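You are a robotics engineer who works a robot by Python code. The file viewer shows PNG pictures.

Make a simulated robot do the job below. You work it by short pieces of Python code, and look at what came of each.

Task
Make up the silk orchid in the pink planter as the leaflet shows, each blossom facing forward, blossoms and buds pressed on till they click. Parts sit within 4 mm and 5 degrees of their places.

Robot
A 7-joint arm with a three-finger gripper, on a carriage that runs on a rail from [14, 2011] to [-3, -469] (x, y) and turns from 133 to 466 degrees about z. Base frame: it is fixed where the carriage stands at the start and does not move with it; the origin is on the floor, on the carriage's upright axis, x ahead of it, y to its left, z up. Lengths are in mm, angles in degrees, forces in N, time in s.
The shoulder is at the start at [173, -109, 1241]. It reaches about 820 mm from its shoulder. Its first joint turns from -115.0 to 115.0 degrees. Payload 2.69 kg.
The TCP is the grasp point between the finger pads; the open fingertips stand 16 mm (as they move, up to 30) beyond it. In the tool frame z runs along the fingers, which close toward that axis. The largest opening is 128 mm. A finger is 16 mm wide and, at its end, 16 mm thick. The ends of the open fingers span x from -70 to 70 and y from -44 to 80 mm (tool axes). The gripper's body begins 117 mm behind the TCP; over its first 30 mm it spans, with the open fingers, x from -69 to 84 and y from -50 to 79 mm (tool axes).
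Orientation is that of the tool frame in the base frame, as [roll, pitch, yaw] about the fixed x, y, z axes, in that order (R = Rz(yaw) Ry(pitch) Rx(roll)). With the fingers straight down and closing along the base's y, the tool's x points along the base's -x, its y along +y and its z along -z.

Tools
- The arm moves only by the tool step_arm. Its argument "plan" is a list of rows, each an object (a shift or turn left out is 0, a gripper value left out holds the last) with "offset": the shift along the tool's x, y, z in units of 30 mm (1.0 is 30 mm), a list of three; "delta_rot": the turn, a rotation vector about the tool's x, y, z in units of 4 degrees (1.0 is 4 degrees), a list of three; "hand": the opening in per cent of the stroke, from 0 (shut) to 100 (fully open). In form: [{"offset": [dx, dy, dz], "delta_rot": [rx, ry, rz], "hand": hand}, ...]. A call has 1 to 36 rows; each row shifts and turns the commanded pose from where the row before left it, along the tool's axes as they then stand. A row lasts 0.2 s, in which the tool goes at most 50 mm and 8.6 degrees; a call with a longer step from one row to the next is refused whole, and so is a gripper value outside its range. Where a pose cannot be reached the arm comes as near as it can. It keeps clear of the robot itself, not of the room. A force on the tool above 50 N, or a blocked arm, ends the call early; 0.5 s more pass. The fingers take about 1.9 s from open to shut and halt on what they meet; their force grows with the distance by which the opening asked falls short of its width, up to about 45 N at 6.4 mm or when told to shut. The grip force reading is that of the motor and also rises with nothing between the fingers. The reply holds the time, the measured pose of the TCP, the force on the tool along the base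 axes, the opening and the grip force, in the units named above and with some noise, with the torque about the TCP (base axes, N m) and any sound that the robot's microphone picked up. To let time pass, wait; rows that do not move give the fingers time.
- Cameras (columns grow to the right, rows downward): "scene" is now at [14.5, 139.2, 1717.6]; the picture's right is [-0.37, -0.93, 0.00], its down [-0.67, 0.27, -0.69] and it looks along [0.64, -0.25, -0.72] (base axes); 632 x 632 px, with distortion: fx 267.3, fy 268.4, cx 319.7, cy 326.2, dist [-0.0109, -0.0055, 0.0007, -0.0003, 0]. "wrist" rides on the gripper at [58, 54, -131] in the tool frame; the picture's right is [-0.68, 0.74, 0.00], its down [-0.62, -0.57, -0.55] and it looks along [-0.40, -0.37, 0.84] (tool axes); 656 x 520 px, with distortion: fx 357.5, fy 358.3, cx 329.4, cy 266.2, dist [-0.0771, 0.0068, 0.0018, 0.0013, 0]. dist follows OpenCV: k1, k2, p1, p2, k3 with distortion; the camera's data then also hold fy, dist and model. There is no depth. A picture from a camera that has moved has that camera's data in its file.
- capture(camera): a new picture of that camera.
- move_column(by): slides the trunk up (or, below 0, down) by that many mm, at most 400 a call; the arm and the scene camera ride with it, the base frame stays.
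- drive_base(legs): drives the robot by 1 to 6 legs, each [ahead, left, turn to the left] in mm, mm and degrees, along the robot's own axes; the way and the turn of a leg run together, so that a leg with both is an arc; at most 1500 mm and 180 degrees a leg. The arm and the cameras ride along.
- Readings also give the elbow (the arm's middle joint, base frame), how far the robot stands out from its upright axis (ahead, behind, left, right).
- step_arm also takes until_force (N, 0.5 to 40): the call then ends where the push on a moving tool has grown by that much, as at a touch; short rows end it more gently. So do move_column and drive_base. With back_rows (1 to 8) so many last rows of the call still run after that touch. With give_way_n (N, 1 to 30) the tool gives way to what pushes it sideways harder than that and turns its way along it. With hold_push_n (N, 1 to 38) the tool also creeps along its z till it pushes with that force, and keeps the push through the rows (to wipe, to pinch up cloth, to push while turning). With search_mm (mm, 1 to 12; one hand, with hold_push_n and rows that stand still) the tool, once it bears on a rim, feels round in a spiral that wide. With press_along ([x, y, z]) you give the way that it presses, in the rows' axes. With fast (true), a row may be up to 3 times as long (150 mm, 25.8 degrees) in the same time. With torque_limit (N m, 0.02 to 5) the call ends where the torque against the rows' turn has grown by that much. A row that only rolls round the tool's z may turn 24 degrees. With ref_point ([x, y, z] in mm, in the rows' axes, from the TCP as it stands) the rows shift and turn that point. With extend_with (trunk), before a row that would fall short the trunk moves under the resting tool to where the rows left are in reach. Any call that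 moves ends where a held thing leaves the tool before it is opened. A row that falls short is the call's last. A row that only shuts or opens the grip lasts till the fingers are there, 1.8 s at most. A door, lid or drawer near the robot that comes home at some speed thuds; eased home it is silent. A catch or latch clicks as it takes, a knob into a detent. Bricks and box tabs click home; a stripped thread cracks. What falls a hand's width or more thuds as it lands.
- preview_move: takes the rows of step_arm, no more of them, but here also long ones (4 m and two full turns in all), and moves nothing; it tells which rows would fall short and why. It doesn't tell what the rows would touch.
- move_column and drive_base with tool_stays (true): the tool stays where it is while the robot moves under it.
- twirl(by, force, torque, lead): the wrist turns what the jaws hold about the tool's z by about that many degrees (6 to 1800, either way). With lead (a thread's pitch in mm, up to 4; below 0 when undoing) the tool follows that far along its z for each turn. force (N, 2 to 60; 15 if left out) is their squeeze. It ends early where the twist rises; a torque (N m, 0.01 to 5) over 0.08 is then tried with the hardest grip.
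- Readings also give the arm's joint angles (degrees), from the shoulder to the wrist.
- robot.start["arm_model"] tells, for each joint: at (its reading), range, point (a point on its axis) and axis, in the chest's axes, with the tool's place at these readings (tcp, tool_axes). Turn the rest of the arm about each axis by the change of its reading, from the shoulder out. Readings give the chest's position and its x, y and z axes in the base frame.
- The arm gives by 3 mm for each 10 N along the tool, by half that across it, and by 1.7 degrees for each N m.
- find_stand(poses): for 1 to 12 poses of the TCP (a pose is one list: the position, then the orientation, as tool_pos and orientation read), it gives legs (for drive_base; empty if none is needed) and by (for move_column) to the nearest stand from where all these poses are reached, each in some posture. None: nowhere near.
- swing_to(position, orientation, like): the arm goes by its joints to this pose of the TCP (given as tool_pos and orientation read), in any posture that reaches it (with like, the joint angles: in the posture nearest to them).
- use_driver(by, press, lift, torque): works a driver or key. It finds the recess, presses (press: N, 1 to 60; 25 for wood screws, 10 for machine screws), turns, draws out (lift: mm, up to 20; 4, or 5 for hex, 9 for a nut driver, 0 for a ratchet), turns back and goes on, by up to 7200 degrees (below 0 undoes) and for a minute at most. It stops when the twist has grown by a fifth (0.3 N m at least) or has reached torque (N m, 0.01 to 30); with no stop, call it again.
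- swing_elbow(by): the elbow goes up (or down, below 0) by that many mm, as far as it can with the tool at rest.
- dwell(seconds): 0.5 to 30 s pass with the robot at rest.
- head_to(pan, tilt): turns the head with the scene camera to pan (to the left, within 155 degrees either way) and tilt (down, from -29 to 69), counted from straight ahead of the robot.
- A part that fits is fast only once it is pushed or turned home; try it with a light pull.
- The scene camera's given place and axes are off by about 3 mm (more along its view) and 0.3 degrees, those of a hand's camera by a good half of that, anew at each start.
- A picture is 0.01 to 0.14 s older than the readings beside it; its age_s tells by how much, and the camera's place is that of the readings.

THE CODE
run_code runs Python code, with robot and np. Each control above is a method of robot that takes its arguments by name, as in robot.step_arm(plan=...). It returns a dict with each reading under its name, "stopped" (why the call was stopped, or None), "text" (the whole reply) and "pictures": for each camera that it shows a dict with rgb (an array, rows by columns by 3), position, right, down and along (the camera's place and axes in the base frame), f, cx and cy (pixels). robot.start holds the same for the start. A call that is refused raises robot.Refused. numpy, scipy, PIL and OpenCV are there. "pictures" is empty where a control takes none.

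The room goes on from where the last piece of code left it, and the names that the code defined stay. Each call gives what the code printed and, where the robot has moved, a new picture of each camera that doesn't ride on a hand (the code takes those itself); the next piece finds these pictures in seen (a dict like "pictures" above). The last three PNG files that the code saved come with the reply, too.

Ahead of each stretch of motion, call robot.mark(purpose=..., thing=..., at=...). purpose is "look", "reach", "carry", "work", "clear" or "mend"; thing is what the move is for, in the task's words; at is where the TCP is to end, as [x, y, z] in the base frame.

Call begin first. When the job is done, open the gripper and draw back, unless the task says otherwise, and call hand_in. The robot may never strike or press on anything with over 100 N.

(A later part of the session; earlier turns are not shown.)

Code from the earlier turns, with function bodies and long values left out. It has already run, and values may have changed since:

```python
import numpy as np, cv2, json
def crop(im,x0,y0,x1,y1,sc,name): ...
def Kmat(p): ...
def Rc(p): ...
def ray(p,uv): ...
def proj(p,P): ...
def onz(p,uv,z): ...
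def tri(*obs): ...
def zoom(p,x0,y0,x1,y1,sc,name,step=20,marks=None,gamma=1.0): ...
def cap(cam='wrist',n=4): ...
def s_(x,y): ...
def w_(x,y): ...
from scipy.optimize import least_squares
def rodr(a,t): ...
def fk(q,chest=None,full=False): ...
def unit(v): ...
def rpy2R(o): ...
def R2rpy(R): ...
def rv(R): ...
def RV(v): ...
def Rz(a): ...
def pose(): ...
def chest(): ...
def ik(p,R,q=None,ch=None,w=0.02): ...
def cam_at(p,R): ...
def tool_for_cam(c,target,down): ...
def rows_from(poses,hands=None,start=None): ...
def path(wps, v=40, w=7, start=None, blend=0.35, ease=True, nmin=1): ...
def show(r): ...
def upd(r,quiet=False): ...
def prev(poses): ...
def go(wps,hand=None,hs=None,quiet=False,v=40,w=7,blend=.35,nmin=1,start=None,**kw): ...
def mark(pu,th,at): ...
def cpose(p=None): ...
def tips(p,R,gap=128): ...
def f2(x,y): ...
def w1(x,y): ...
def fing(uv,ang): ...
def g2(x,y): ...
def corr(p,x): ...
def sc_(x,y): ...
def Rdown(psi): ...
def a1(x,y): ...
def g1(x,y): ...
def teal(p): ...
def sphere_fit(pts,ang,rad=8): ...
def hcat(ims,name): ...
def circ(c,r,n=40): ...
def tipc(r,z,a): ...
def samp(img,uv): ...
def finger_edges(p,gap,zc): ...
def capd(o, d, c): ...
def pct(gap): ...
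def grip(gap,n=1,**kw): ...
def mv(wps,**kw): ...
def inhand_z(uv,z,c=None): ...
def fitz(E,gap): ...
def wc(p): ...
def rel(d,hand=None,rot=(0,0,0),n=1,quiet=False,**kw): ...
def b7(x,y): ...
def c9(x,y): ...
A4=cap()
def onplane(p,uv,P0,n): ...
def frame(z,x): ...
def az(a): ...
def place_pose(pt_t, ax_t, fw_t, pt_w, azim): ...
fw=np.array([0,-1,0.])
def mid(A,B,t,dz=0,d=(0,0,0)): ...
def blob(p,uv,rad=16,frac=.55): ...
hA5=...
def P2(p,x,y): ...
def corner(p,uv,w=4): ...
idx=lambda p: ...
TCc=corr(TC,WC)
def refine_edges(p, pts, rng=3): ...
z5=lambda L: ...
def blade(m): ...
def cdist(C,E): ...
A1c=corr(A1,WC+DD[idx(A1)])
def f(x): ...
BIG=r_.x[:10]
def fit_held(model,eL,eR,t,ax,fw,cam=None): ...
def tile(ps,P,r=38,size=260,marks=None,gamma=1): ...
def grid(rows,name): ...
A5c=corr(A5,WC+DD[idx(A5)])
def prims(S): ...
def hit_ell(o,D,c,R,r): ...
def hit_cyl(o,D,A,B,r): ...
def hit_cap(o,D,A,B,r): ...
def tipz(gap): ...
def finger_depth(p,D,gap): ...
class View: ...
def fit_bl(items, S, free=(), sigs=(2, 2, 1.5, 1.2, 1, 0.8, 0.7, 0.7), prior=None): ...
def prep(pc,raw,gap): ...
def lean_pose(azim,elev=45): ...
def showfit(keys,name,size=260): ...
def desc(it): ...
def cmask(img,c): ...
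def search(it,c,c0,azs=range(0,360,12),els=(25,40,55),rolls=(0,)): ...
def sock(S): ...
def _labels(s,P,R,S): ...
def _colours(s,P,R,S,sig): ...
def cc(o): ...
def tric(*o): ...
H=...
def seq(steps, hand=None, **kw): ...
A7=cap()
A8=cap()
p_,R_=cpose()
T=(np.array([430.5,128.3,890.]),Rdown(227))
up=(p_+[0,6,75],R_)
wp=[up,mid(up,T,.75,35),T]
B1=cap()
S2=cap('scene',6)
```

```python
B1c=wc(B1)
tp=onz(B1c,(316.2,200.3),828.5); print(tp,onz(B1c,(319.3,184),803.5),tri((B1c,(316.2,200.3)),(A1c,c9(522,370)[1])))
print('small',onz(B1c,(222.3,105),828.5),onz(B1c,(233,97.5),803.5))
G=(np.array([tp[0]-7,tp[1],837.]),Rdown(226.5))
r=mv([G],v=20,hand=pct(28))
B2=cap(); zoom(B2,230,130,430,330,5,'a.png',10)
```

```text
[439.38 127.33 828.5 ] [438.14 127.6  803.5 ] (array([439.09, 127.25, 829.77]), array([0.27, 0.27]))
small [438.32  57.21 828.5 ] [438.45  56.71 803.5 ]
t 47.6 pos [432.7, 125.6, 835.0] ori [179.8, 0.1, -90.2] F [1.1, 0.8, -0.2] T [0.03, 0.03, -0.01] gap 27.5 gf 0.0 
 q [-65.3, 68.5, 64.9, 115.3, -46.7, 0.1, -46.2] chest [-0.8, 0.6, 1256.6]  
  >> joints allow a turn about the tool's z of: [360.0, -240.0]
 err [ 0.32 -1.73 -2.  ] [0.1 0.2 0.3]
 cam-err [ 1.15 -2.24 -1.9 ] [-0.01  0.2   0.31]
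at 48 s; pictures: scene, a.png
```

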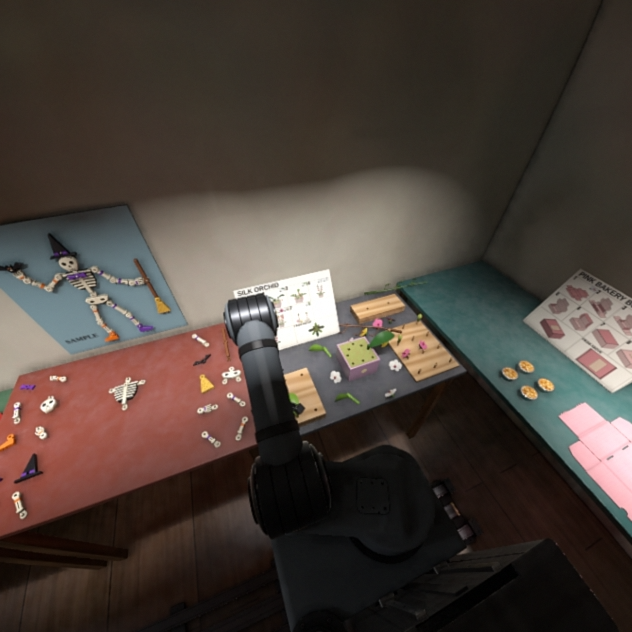

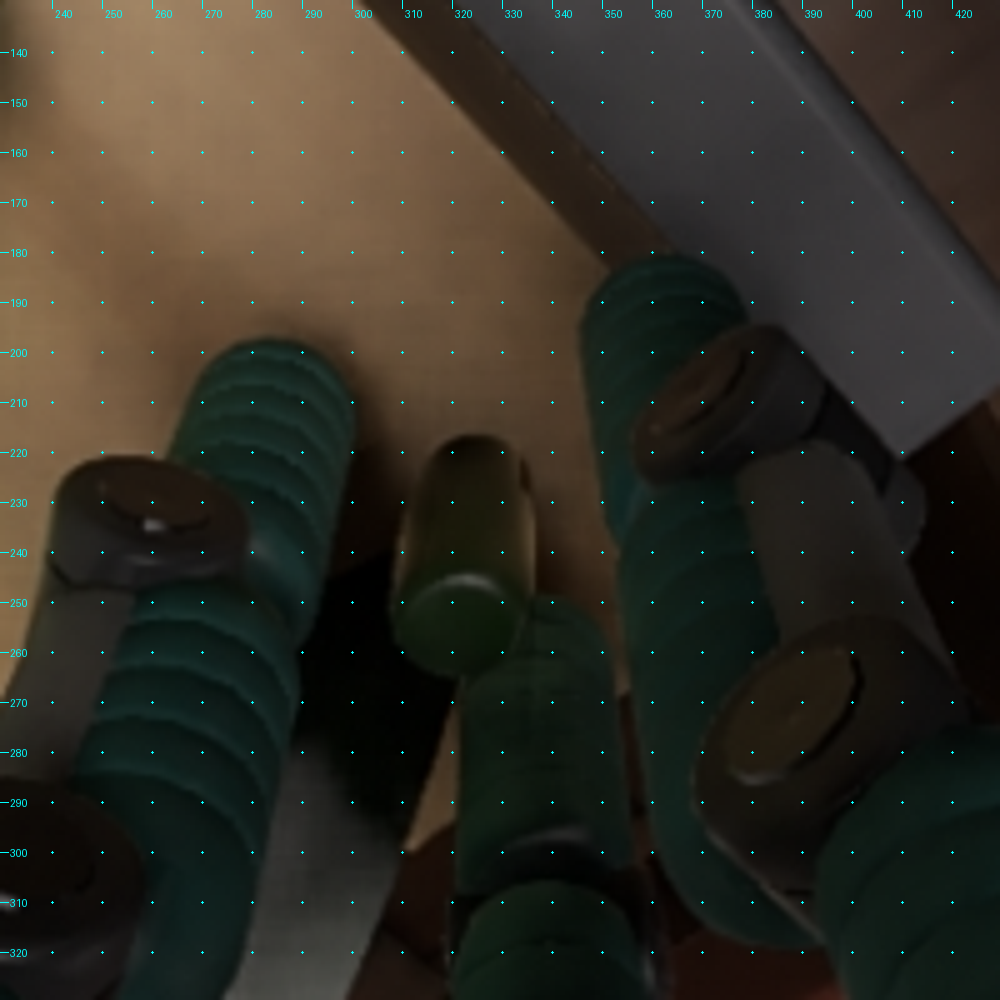

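```python
p_,R_=cpose(B2); x=onz(TCc,(321,254.5),p_[2]-828.8); print(x)
d=R_@np.array([x[0],x[1]+7,0]); d[2]=1.5; print(d)
r=seq([{'d':d,'g':24},{'g':10}])
B3=cap()
mark('carry','a big leaf',[537,-252,881])
p_,R_=cpose()
r=mv([(p_+[0,0,45],R_)],v=20)
B4=cap(); hcat([zoom(B3,280,170,380,280,7,None,10),zoom(B4,280,170,380,280,7,None,10)],'a.png'); zoom(B4,130,200,360,410,5,'b.png',10)
```

```text
[-2.45 -6.27  6.3 ]
[-0.72  2.45  1.5 ]
t 52.9 pos [433.0, 129.3, 837.0] ori [179.8, 0.0, -90.2] F [0.2, 0.7, 0.1] T [0.0, 0.01, -0.02] gap 15.2 gf 22.7 
 q [-65.5, 68.2, 64.6, 115.5, -46.5, 0.2, -46.0] chest [-0.7, 0.6, 1256.6]  
  >> joints allow a turn about the tool's z of: [360.0, -240.0]
t 54.2 pos [432.4, 128.2, 880.9] ori [179.8, 0.0, -90.2] F [-0.6, 1.2, 0.3] T [-0.01, 0.02, 0.0] gap 15.2 gf 21.8 
 q [-57.9, 58.6, 55.2, 125.0, -45.4, 0.1, -45.1] chest [0.4, -0.4, 1258.7]  
  >> joints allow a turn about the tool's z of: [360.0, -240.0]
 err [-0.32 -0.03 -1.43] [ 0.04 -0.05  0.  ]
 cam-err [-0.28  1.12 -1.04] [ 0.02 -0.04 -0.04]
at 54 s; pictures: scene, a.png, b.png
```

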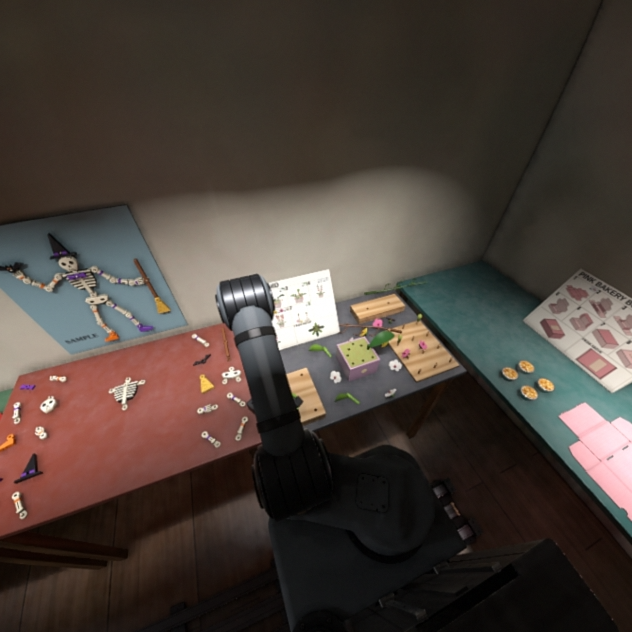

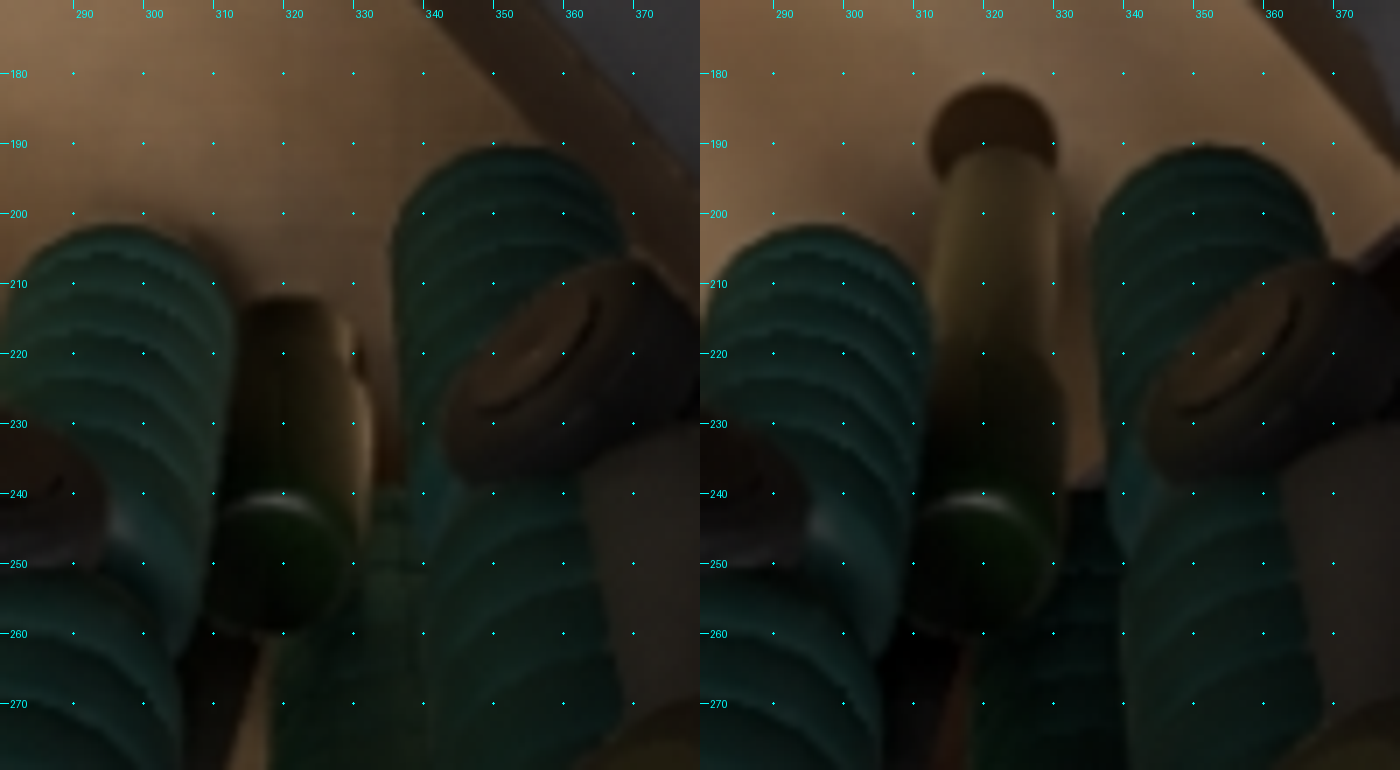

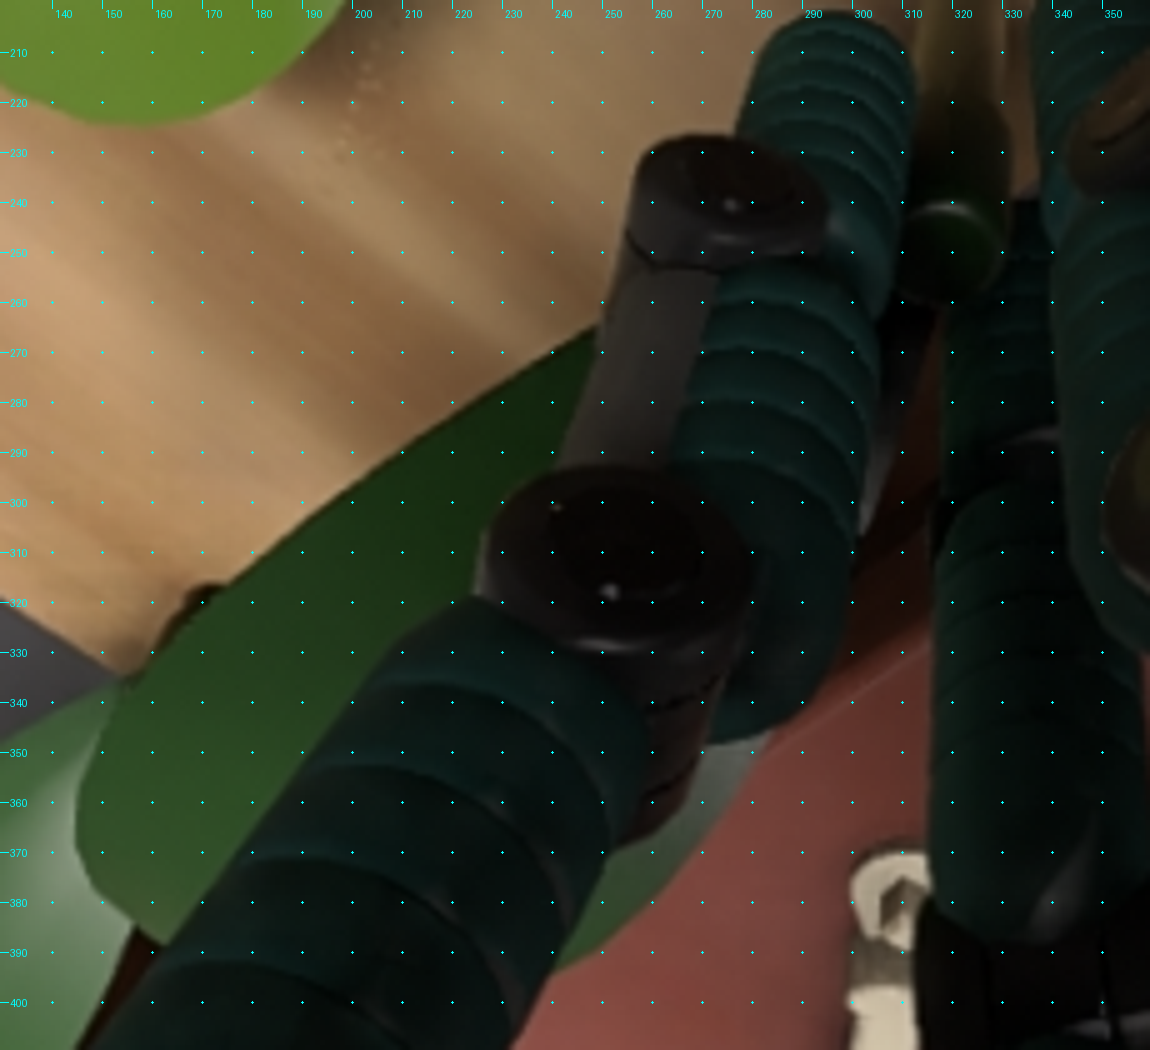

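```python
t=onplane(TCc,(316.5,250.4),[0,0,0],[1,0,0]); f_=onplane(TCc,(321.8,198.7),[0,0,0],[1,0,0]); print(t,f_,np.linalg.norm(t-f_))
e1=refine_edges(B4,[(246,265),(215,285),(180,311),(156,335),(145,360),(148,376),(160,387)])
e2=refine_edges(B4,[(243,393),(260,380),(274,362),(283,349)])
axs=unit(f_-t); M=fit_held(BIG,e2,e1,t,axs,fw); print(M)
```

```text
[ 0.   -6.8   7.47] [ 0.   -5.06 64.82] 57.37582417421823
yaw,roll,pitch [-0.25 -0.54 -0.1 ] res 0.8246829572803948
[[ 0.   -1.   -0.01]
 [-1.   -0.   -0.03]
 [ 0.03  0.01 -1.  ]]
at 54 s; pictures: none, as the robot has not moved
```

```python
T=place_pose(f_,axs,M[:,0],H['F']+[0,0,15],179.3); print(T[0],R2rpy(T[1]))
p_,R_=cpose()
wp=[(p_+[5,-15,55],Rz(-15)@R_),(np.array([495,-80,960.]),Rz(-95)@R_),(T[0]+[-3,25,18],Rz(15)@T[1]),T]
ps=path(wp,w=7.5); print(len(ps)); prev(ps)
r=mv(wp,w=7.5)
B5=cap(); zoom(B5,0,0,656,520,2,'a.png',20); zoom(B5,280,150,380,280,7,'b.png',10)
```

```text
[ 544.23 -251.86  931.14] [-178.26    0.     89.55]
26
preview: every row is in reach
t 59.8 pos [544.3, -256.0, 930.7] ori [-178.1, 0.1, 89.4] F [0.2, 0.2, 0.0] T [-0.06, 0.03, -0.01] gap 15.2 gf 22.6 
 q [11.6, 21.6, 55.2, 94.1, -11.6, 37.3, 49.5] chest [0.4, 0.0, 1258.8]  
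  >> joints allow a turn about the tool's z of: [130.0, -230.0]
 err [ 0.07 -4.14 -0.44] [-0.1   0.16 -0.15]
 cam-err [-1.2  -1.05 -1.  ] [-0.12  0.11 -0.21]
at 60 s; pictures: scene, a.png, b.png
```

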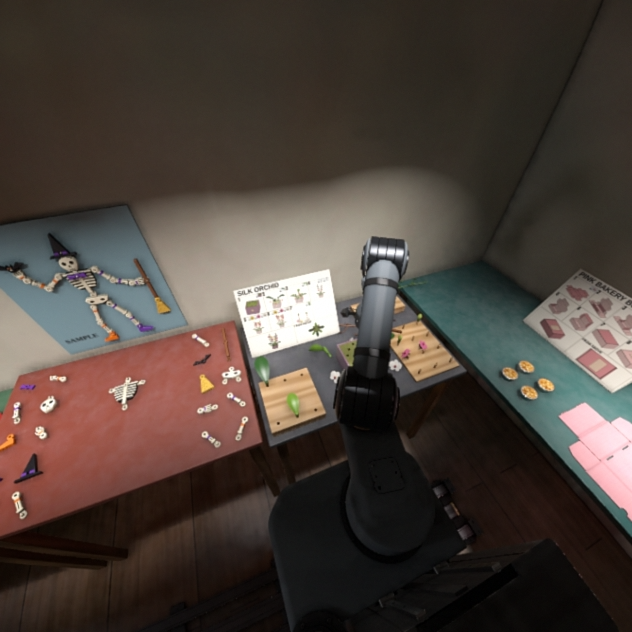

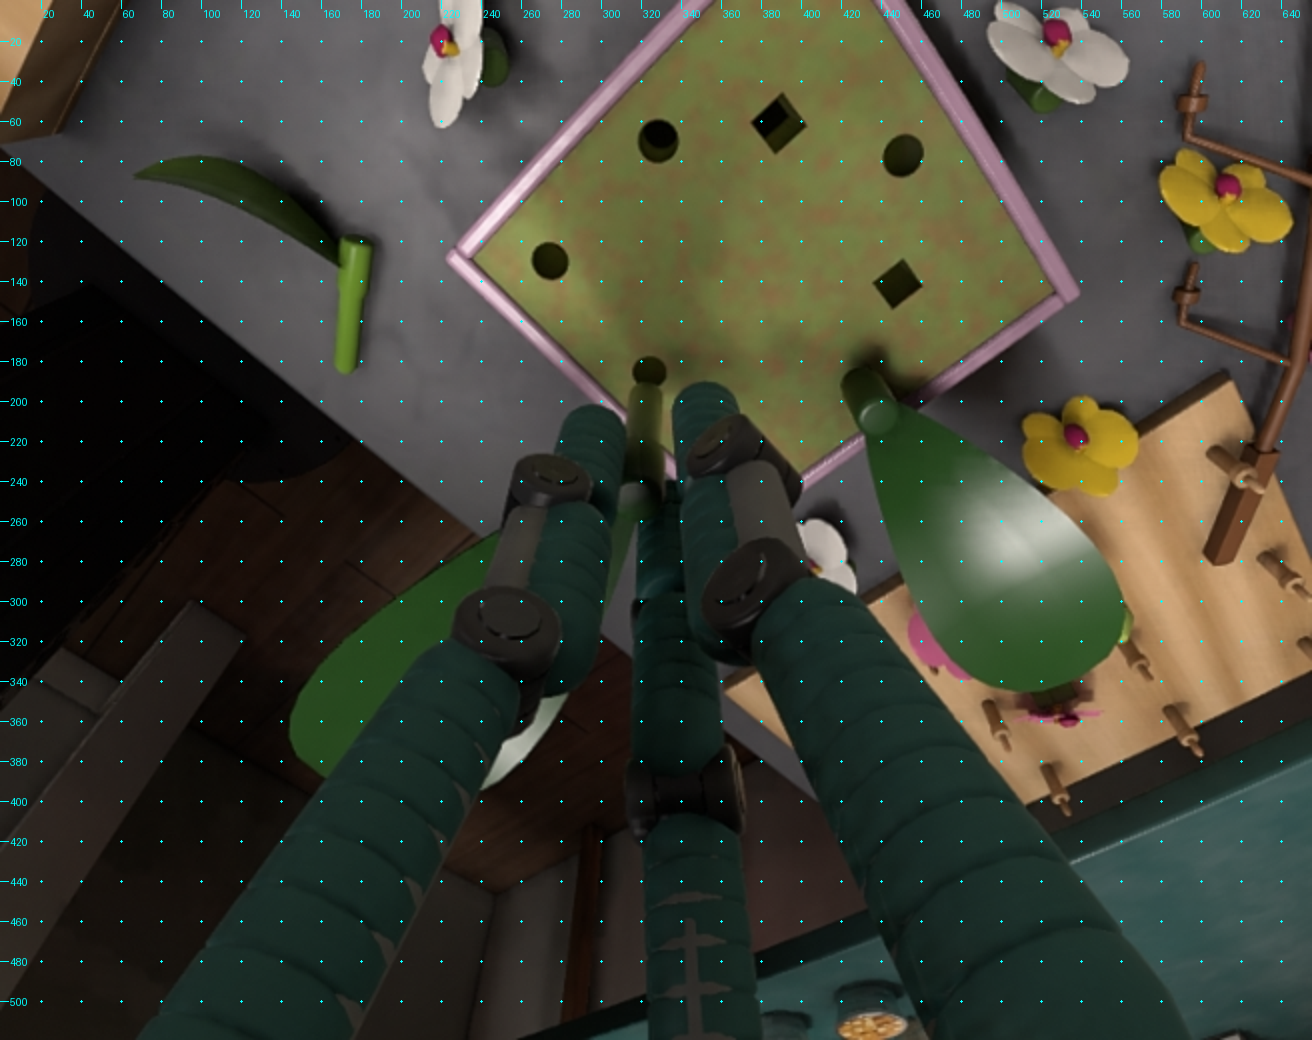

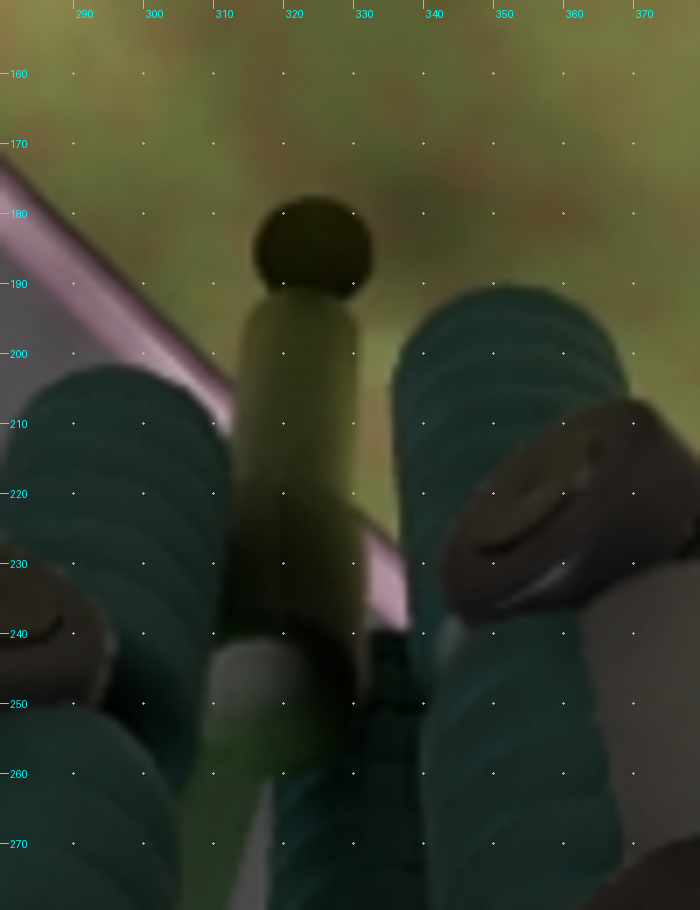

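```python
B5c=wc(B5)
hB5={k:blob(B5,np.array(v)/2)[0] for k,v in {'FL':(550,260),'L':(658,140),'B':(903,155),'Lsq':(779,123),'Rsq':(898,284)}.items()}; hB5['F']=np.array([324.4,185.5])
for k,v in hB5.items(): print(k,onz(B5c,v,851.5),tri((B5c,v),(A5c,hA5[k])) if k in hA5 else '')
def fit_world(model,cam,eL,eR,top,az0,lean=1.7):
    def f(x):
        Lf,Rt=blade(model); M=Rz(x[0])@RV([x[1],x[2],0]); W=lambda P:P@M.T+top
        return np.r_[cdist(proj(cam,W(Lf)),eL),cdist(proj(cam,W(Rt)),eR),x[1]/.5,(x[2]-lean)/.7]
    r=least_squares(f,[az0,0,lean],loss='soft_l1'); print('azimuth,roll,pitch',r.x,'res',np.std(r.fun)); return r.x
h2=lambda L:[(x/2-.5,y/2-.5) for x,y in L]
tpR=onz(B5c,h2([(878,414)])[0],876.5); print('top',tpR)
fit_world(BIG,B5c,refine_edges(B5,h2([(905,405),(980,445),(1060,510),(1105,565),(1120,600)])),refine_edges(B5,h2([(865,445),(878,510),(905,590),(940,655),(1000,688)])),tpR,-90.7)
def insert_leaf(pic,huv,foot,depth_tcp,th,rot=0):
    p_,R_=cpose(pic); hole=onz(wc(pic),huv,851.5); d=hole-(p_+R_@foot); print('shift',d)
    mark('carry',th,[p_[0]+d[0],p_[1]+d[1],depth_tcp])
    dz=p_[2]-depth_tcp+3; n=int(np.ceil((dz-8)/4.5))
    return seq([{'d':(d[0],d[1],-3),'r':(0,0,rot)}]+[(0,0,-(dz-8)/n)]*n+[(0,0,-1.67)]*3,until_force=6)
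r=insert_leaf(B5,hB5['F'],f_,882.5,'a big leaf')
B6=cap(); zoom(B6,280,150,380,280,7,'b.png',10)
```

```text
FL [ 540.67 -208.16  851.5 ] 
L [ 584.43 -206.56  851.5 ] (array([ 584.21, -206.6 ,  849.2 ]), array([0.08, 0.08]))
B [ 629.81 -252.73  851.5 ] (array([ 630.16, -253.43,  849.06]), array([0.04, 0.04]))
Lsq [ 610.12 -224.62  851.5 ] (array([ 610.22, -224.94,  849.14]), array([0., 0.]))
Rsq [ 609.63 -280.37  851.5 ] (array([ 609.79, -281.66,  848.71]), array([0.16, 0.16]))
F [ 538.41 -251.79  851.5 ] (array([ 537.35, -252.8 ,  847.92]), array([0.07, 0.07]))
top [ 584.6  -297.09  876.5 ]
azimuth,roll,pitch [-90.27   2.17   1.74] res 1.2976448973324588
shift [  2.53   1.18 -14.02]
t 63.0 pos [545.0, -251.8, 882.7] ori [-178.0, 0.2, 89.4] F [-2.3, -1.5, 0.7] T [-0.1, 0.12, -0.01] gap 15.2 gf 22.7 
 q [11.4, 21.5, 63.4, 90.3, -10.7, 32.4, 51.6] chest [-0.6, -0.1, 1257.8]  
  >> joints allow a turn about the tool's z of: [130.0, -230.0]
at 63 s; pictures: scene, b.png
```

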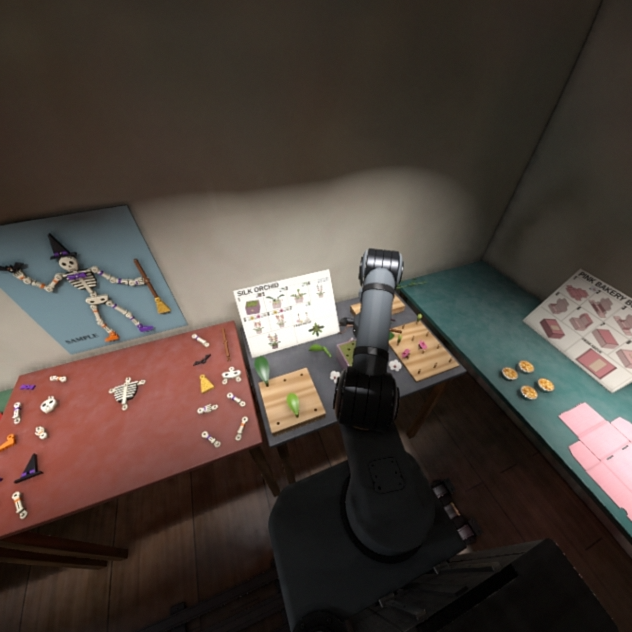

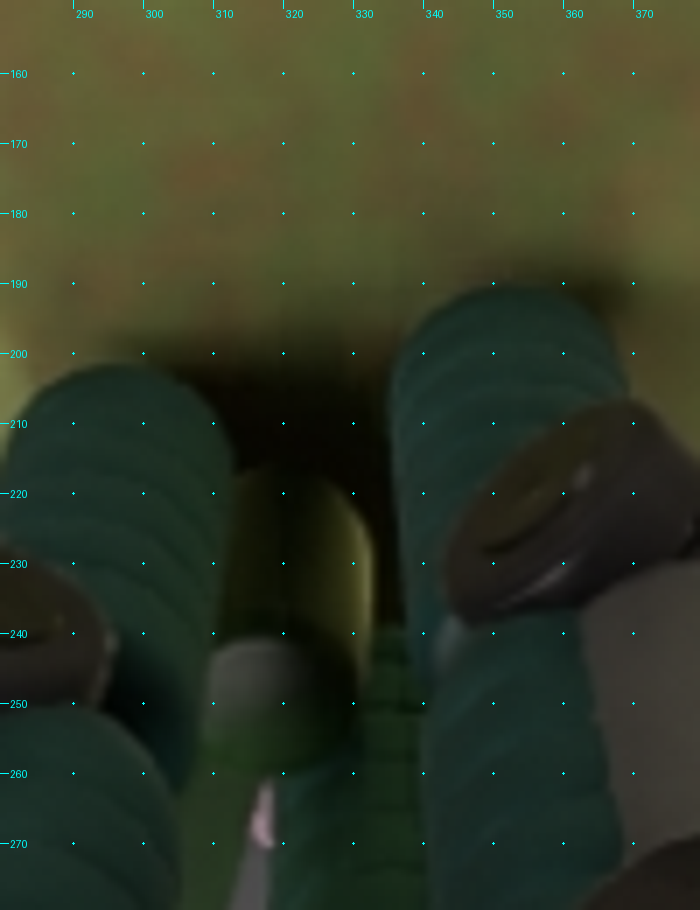

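```python
mark('work','a big leaf',[545,-252,881])
r=seq([(-.6,-.4,-1.5),(0,0,-1.5),(0,0,-1.5)],until_force=5)
p_,R_=cpose()
mark('clear','a big leaf',p_+[0,0,70])
r=seq([{'g':28}],quiet=True)
T=(np.array([593.,126.5,892.]),Rdown(106.5))
up=(p_+[5,0,70],R_)
wp=[up,mid(up,T,.75,35),T]
prev(path(wp))
mark('reach','a big leaf',[593,126.5,837])
r=mv(wp,hand=pct(30))
C1=cap(); zoom(C1,0,0,656,520,2,'a.png',20); zoom(C1,290,160,390,240,9,'b.png',10)
```

```text
t 64.0 pos [545.5, -251.1, 880.9] ori [-178.3, 0.0, 89.4] F [-0.9, -0.6, 0.0] T [-0.01, 0.03, -0.03] gap 15.2 gf 21.5 
 q [11.4, 21.7, 63.3, 90.7, -10.3, 31.8, 51.3] chest [-0.3, -0.0, 1257.7] STOP stopped in row 3: the force on the tool changed by as much as was asked; the commanded pose now lies on the row's line, as far along as the tool got
  >> joints allow a turn about the tool's z of: [130.0, -230.0]
  >> stopped in row 3: the force on the tool changed by as much as was asked; the commanded pose now lies on the row's line, as far along as the tool got
preview: every row is in reach
t 67.8 pos [592.5, 125.4, 892.3] ori [-179.9, -0.1, 149.4] F [0.0, 0.1, 0.0] T [0.0, 0.0, 0.0] gap 29.7 gf 0.1 
 q [-15.5, 3.0, 60.0, 96.4, -7.2, 27.5, 36.3] chest [0.7, -1.5, 1258.4]  
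  >> joints allow a turn about the tool's z of: [150.0, -210.0]
 err [-0.5 -1.1  0.3] [-0.04  0.14 -0.1 ]
 cam-err [-0.35  0.14  0.39] [-0.05 -0.05  0.04]
at 68 s; pictures: scene, a.png, b.png
```

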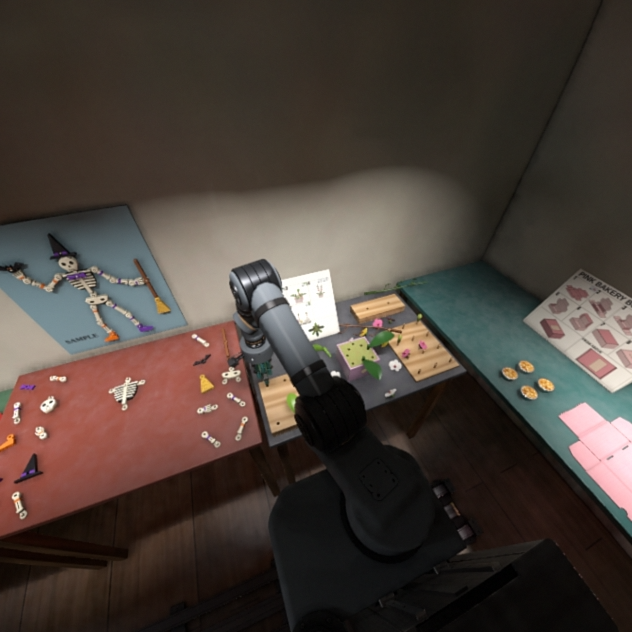

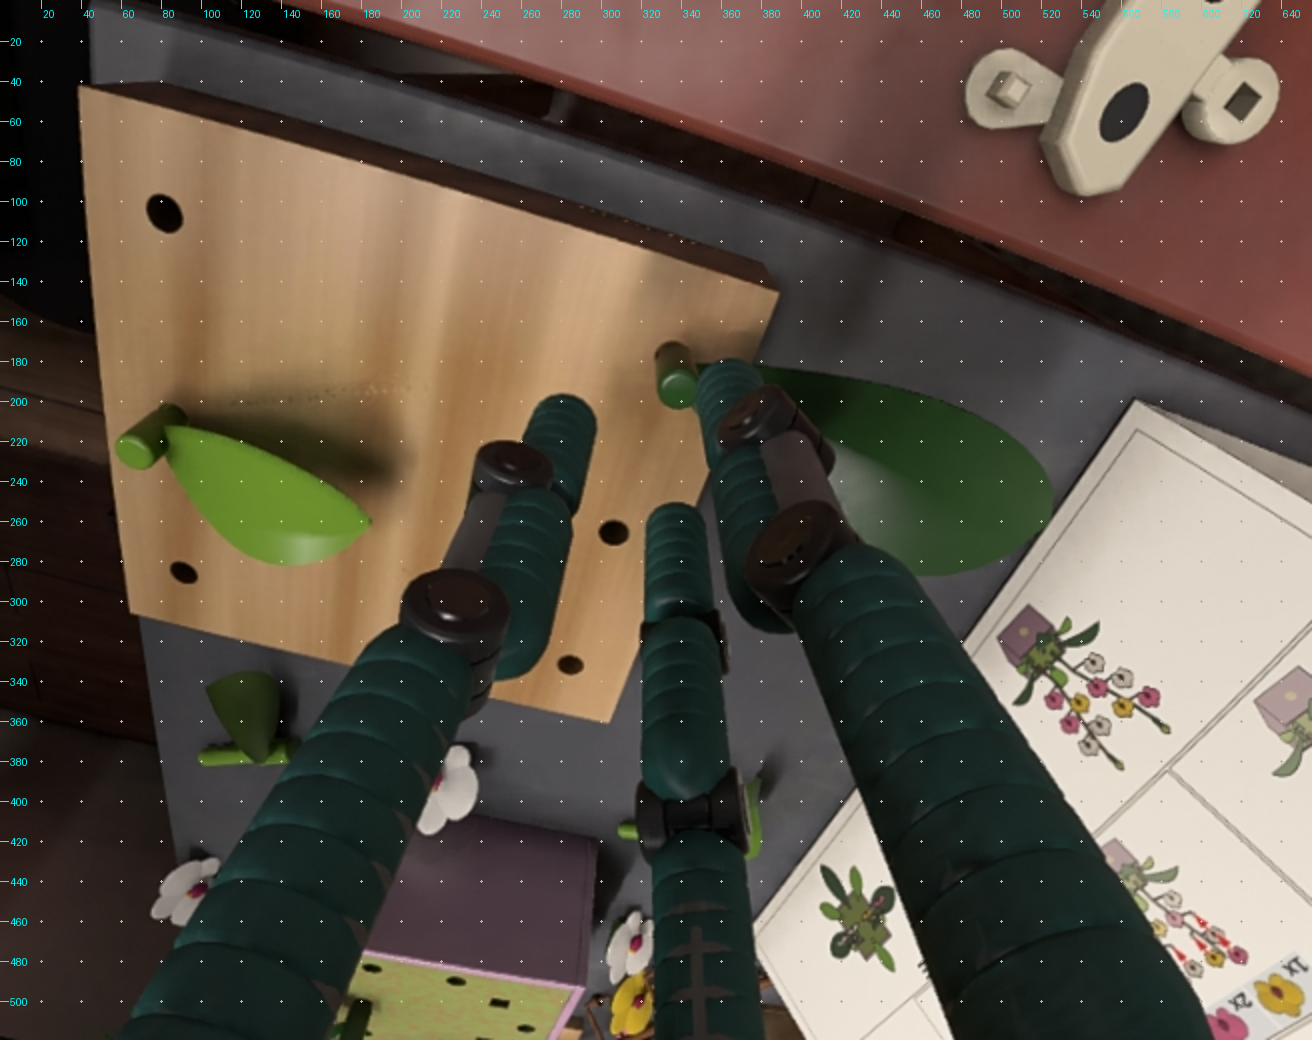

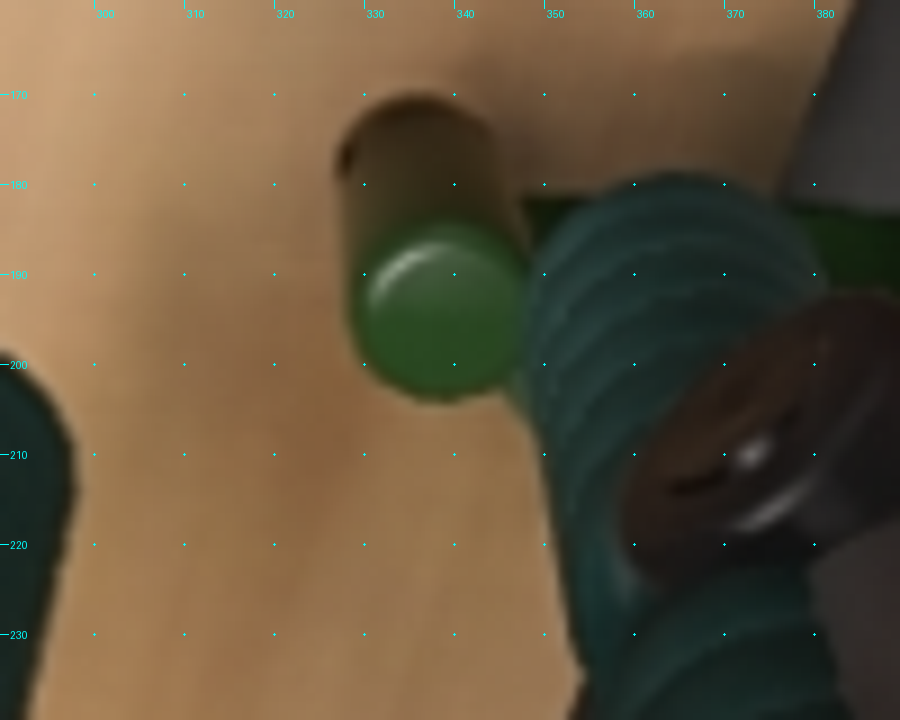

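```python
C1c=wc(C1)
print('hole a',tri((C1c,blob(C1,(285,332),10)[0]),(A1c,(256.2,83))),'hole big2',tri((C1c,blob(C1,(306.5,266),12)[0]),(wc(A4),(334,161.8))))
print('small top',tri((C1c,(67,225)),(B1c,(222.3,105))),'small tip',tri((C1c,(185.5,260.3)),(A1c,a1(861,177)[1])))
tp=onz(C1c,(339.2,194.5),828); print(tp,onz(C1c,(335.5,178.5),802.5))
G=(np.array([tp[0]-7,tp[1],837.]),Rdown(106.5))
r=mv([G],v=20,hand=pct(27))
C2=cap(); zoom(C2,280,170,380,280,7,'a.png',10)
```

```text
hole a (array([596.5 , -12.99, 801.47]), array([0.08, 0.08])) hole big2 (array([596.96,  57.99, 802.93]), array([0.26, 0.26]))
small top (array([438.33,  57.8 , 826.74]), array([0.89, 0.89])) small tip (array([517.6 ,  58.69, 832.62]), array([0.03, 0.03]))
[599.04 127.87 828.  ] [597.11 127.96 802.5 ]
t 69.0 pos [590.6, 127.9, 836.6] ori [-179.9, -0.1, 149.4] F [0.3, 0.5, 0.3] T [-0.01, 0.04, 0.02] gap 27.0 gf 0.0 
 q [-15.8, 3.2, 69.4, 91.7, -5.7, 22.0, 37.8] chest [0.8, -1.1, 1258.4]  
  >> joints allow a turn about the tool's z of: [150.0, -220.0]
 err [-1.44  0.03 -0.4 ] [-0.04  0.14 -0.1 ]
 cam-err [-3.18  0.22  1.19] [-0.1   0.12 -0.02]
at 69 s; pictures: scene, a.png
```

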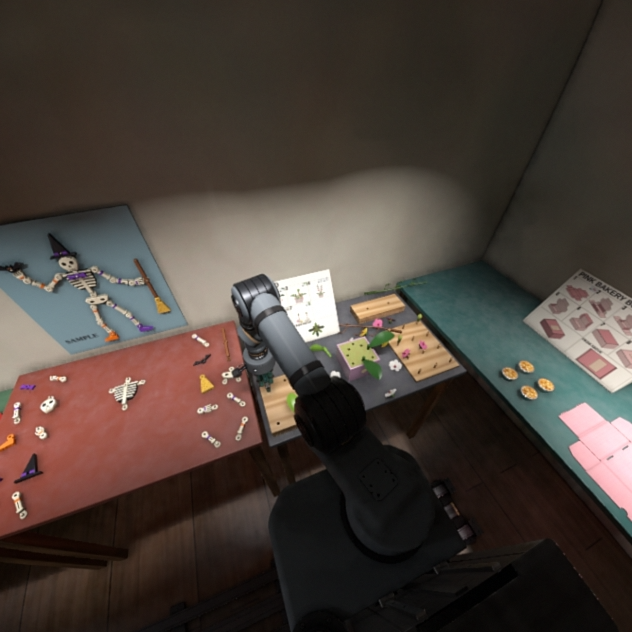

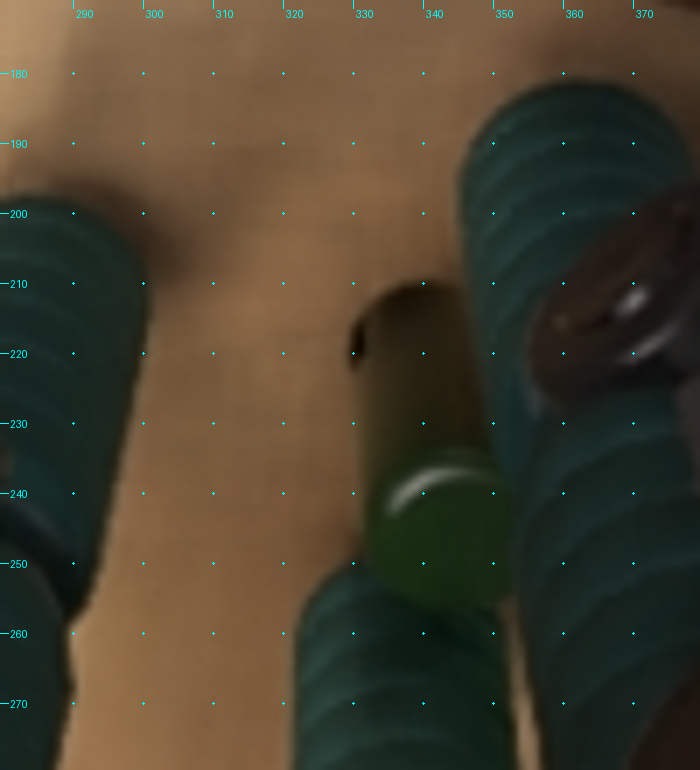

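```python
p_,R_=cpose(C2); x=onz(TCc,(345,246),9.5); print(x)
fw150=az(150); e=x-7*fw150; e[2]=0; d=R_@e; d[2]=-.8; print(d)
r=seq([{'d':d,'g':24},{'g':10}])
mark('carry','a big leaf',[583,-206,881])
p_,R_=cpose()
r=mv([(p_+[0,0,45],R_)],v=20)
C4=cap(); zoom(C4,280,170,380,280,7,'a.png',10); zoom(C4,340,170,600,380,4.5,'b.png',10)
```

```text
[-7.9   3.51  9.5 ]
[ 1.59 -0.93 -0.8 ]
t 70.0 pos [592.9, 127.2, 836.1] ori [179.6, -0.1, 149.4] F [-0.1, -0.1, 0.2] T [0.01, 0.0, -0.03] gap 16.3 gf 34.4 
 q [-15.4, 3.1, 69.6, 91.6, -4.5, 21.6, 36.6] chest [0.8, -1.0, 1258.4]  
  >> joints allow a turn about the tool's z of: [150.0, -220.0]
t 71.1 pos [593.8, 127.1, 880.4] ori [179.6, 0.0, 149.6] F [-0.7, -0.1, 1.2] T [0.01, 0.0, 0.0] gap 16.3 gf 36.3 
 q [-15.3, 2.9, 61.8, 95.9, -5.5, 25.7, 35.5] chest [0.8, -1.1, 1258.4]  
  >> joints allow a turn about the tool's z of: [150.0, -210.0]
 err [ 1.73 -0.01 -1.59] [-0.09 -0.03  0.17]
 cam-err [ 0.68 -0.67 -0.75] [-0.13  0.04  0.06]
at 71 s; pictures: scene, a.png, b.png
```

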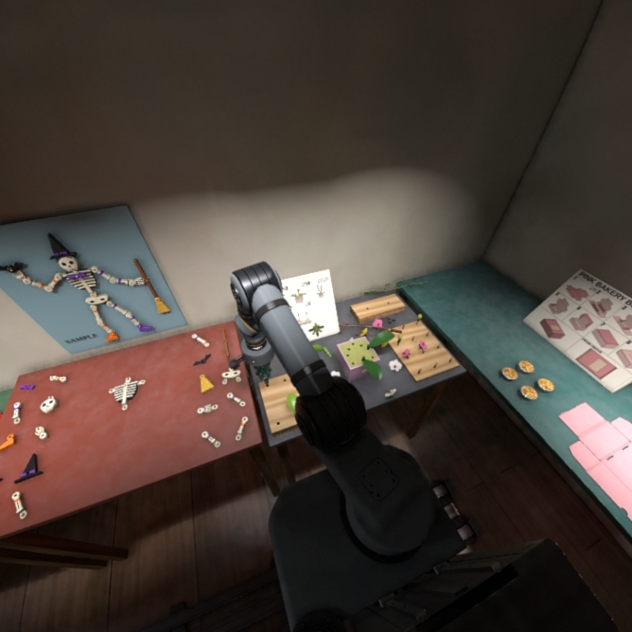

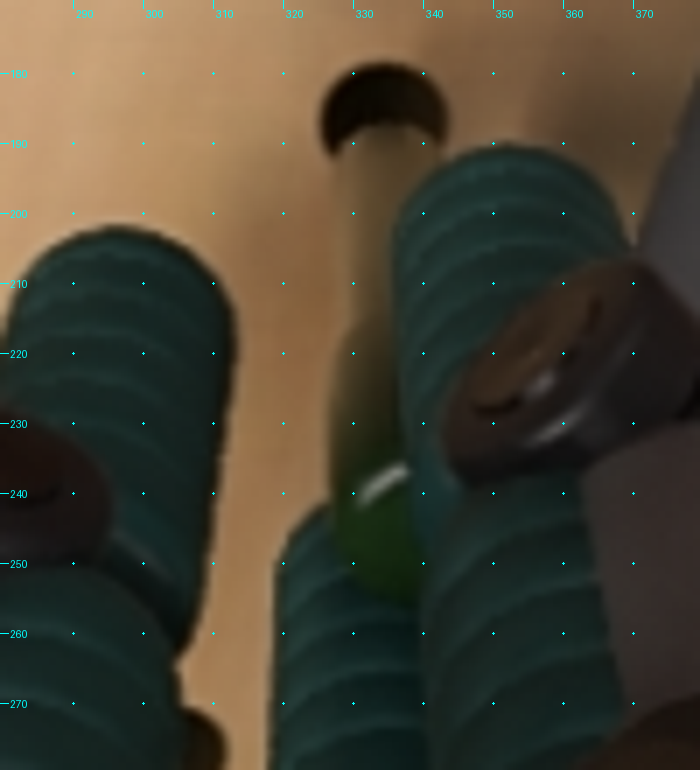

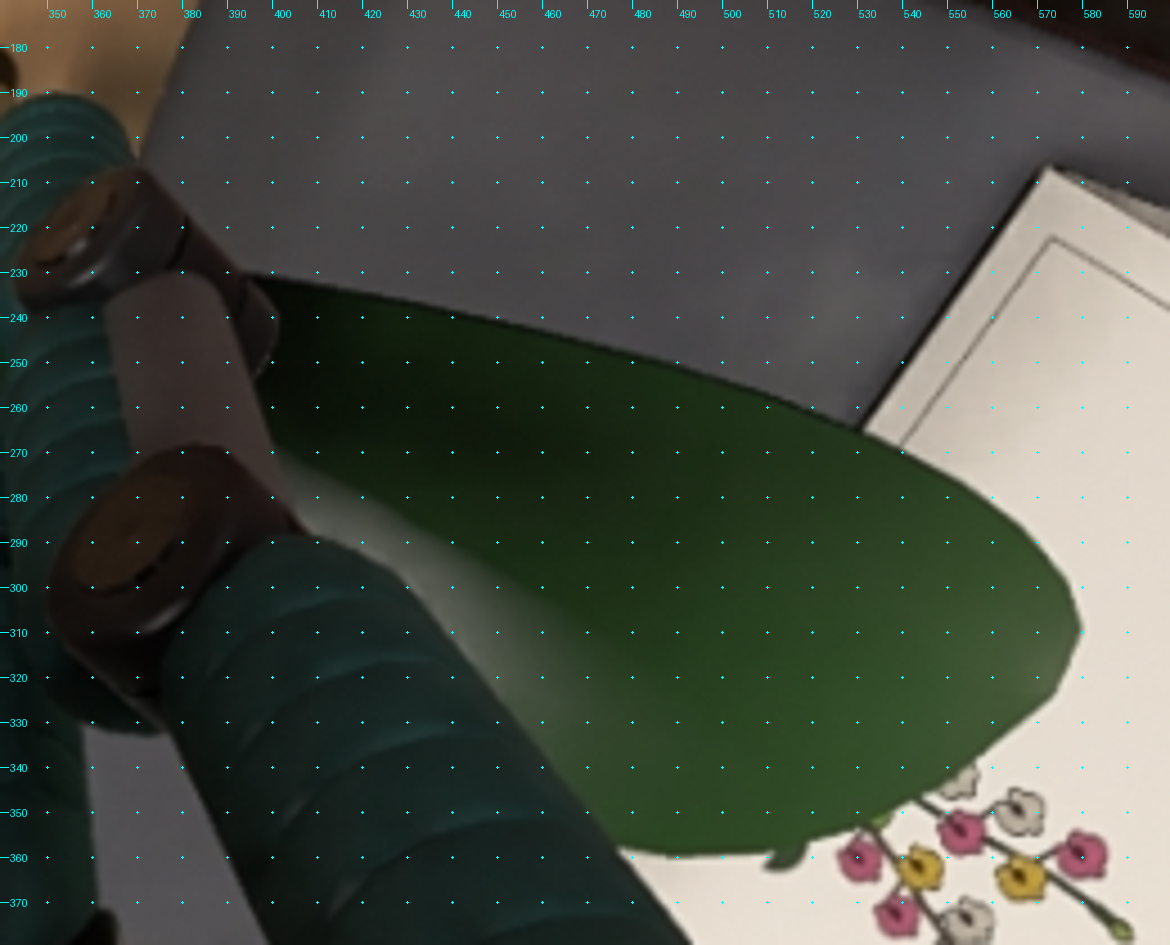

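```python
t=onplane(TCc,(339.6,245.6),[0,0,0],az(60)); f_=onplane(TCc,(335,195.2),[0,0,0],az(60)); print(t,f_,np.linalg.norm(t-f_))
eLf=refine_edges(C4,[(398,230.5),(440,239),(490,251),(530,265),(555,278),(572,293)])
eRt=refine_edges(C4,[(480,358.5),(500,359),(522,355),(545,345),(565,330)])
axs=unit(f_-t); M=fit_held(BIG,eLf,eRt,t,axs,fw150); print(M)
T=place_pose(f_,axs,M[:,0],H['L']+[0,0,14],89.3); print(T[0],R2rpy(T[1]))
p_,R_=cpose()
wp=[(p_+[0,-15,55],Rz(10)@R_),(T[0]+[0,40,20],Rz(-12)@T[1]),T]
prev(path(wp))
r=mv(wp)
C5=cap(); zoom(C5,0,0,656,520,2,'a.png',20); zoom(C5,280,150,380,280,7,'b.png',10)
```

```text
[-4.88  2.82  6.8 ] [-3.63  2.1  64.9 ] 58.119223319163865
yaw,roll,pitch [0.74 1.09 0.17] res 0.367949952957328
[[-0.86  0.51 -0.03]
 [ 0.51  0.86 -0.  ]
 [ 0.03 -0.02 -1.  ]]
[ 583.55 -211.8   930.27] [ 179.29    1.23 -121.45]
preview: every row is in reach
t 74.4 pos [582.8, -210.1, 931.0] ori [179.3, 1.1, -121.9] F [0.3, 1.0, -0.4] T [-0.03, -0.02, -0.01] gap 16.3 gf 36.0 
 q [25.7, -4.4, 55.7, 92.5, -7.4, 37.5, -91.0] chest [0.8, -1.4, 1258.4]  
  >> joints allow a turn about the tool's z of: [280.0, -80.0]
 err [-0.75  1.7   0.73] [-0.12  0.06 -0.45]
 cam-err [-0.41  1.98  1.7 ] [-0.15 -0.01 -0.26]
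at 74 s; pictures: scene, a.png, b.png
```

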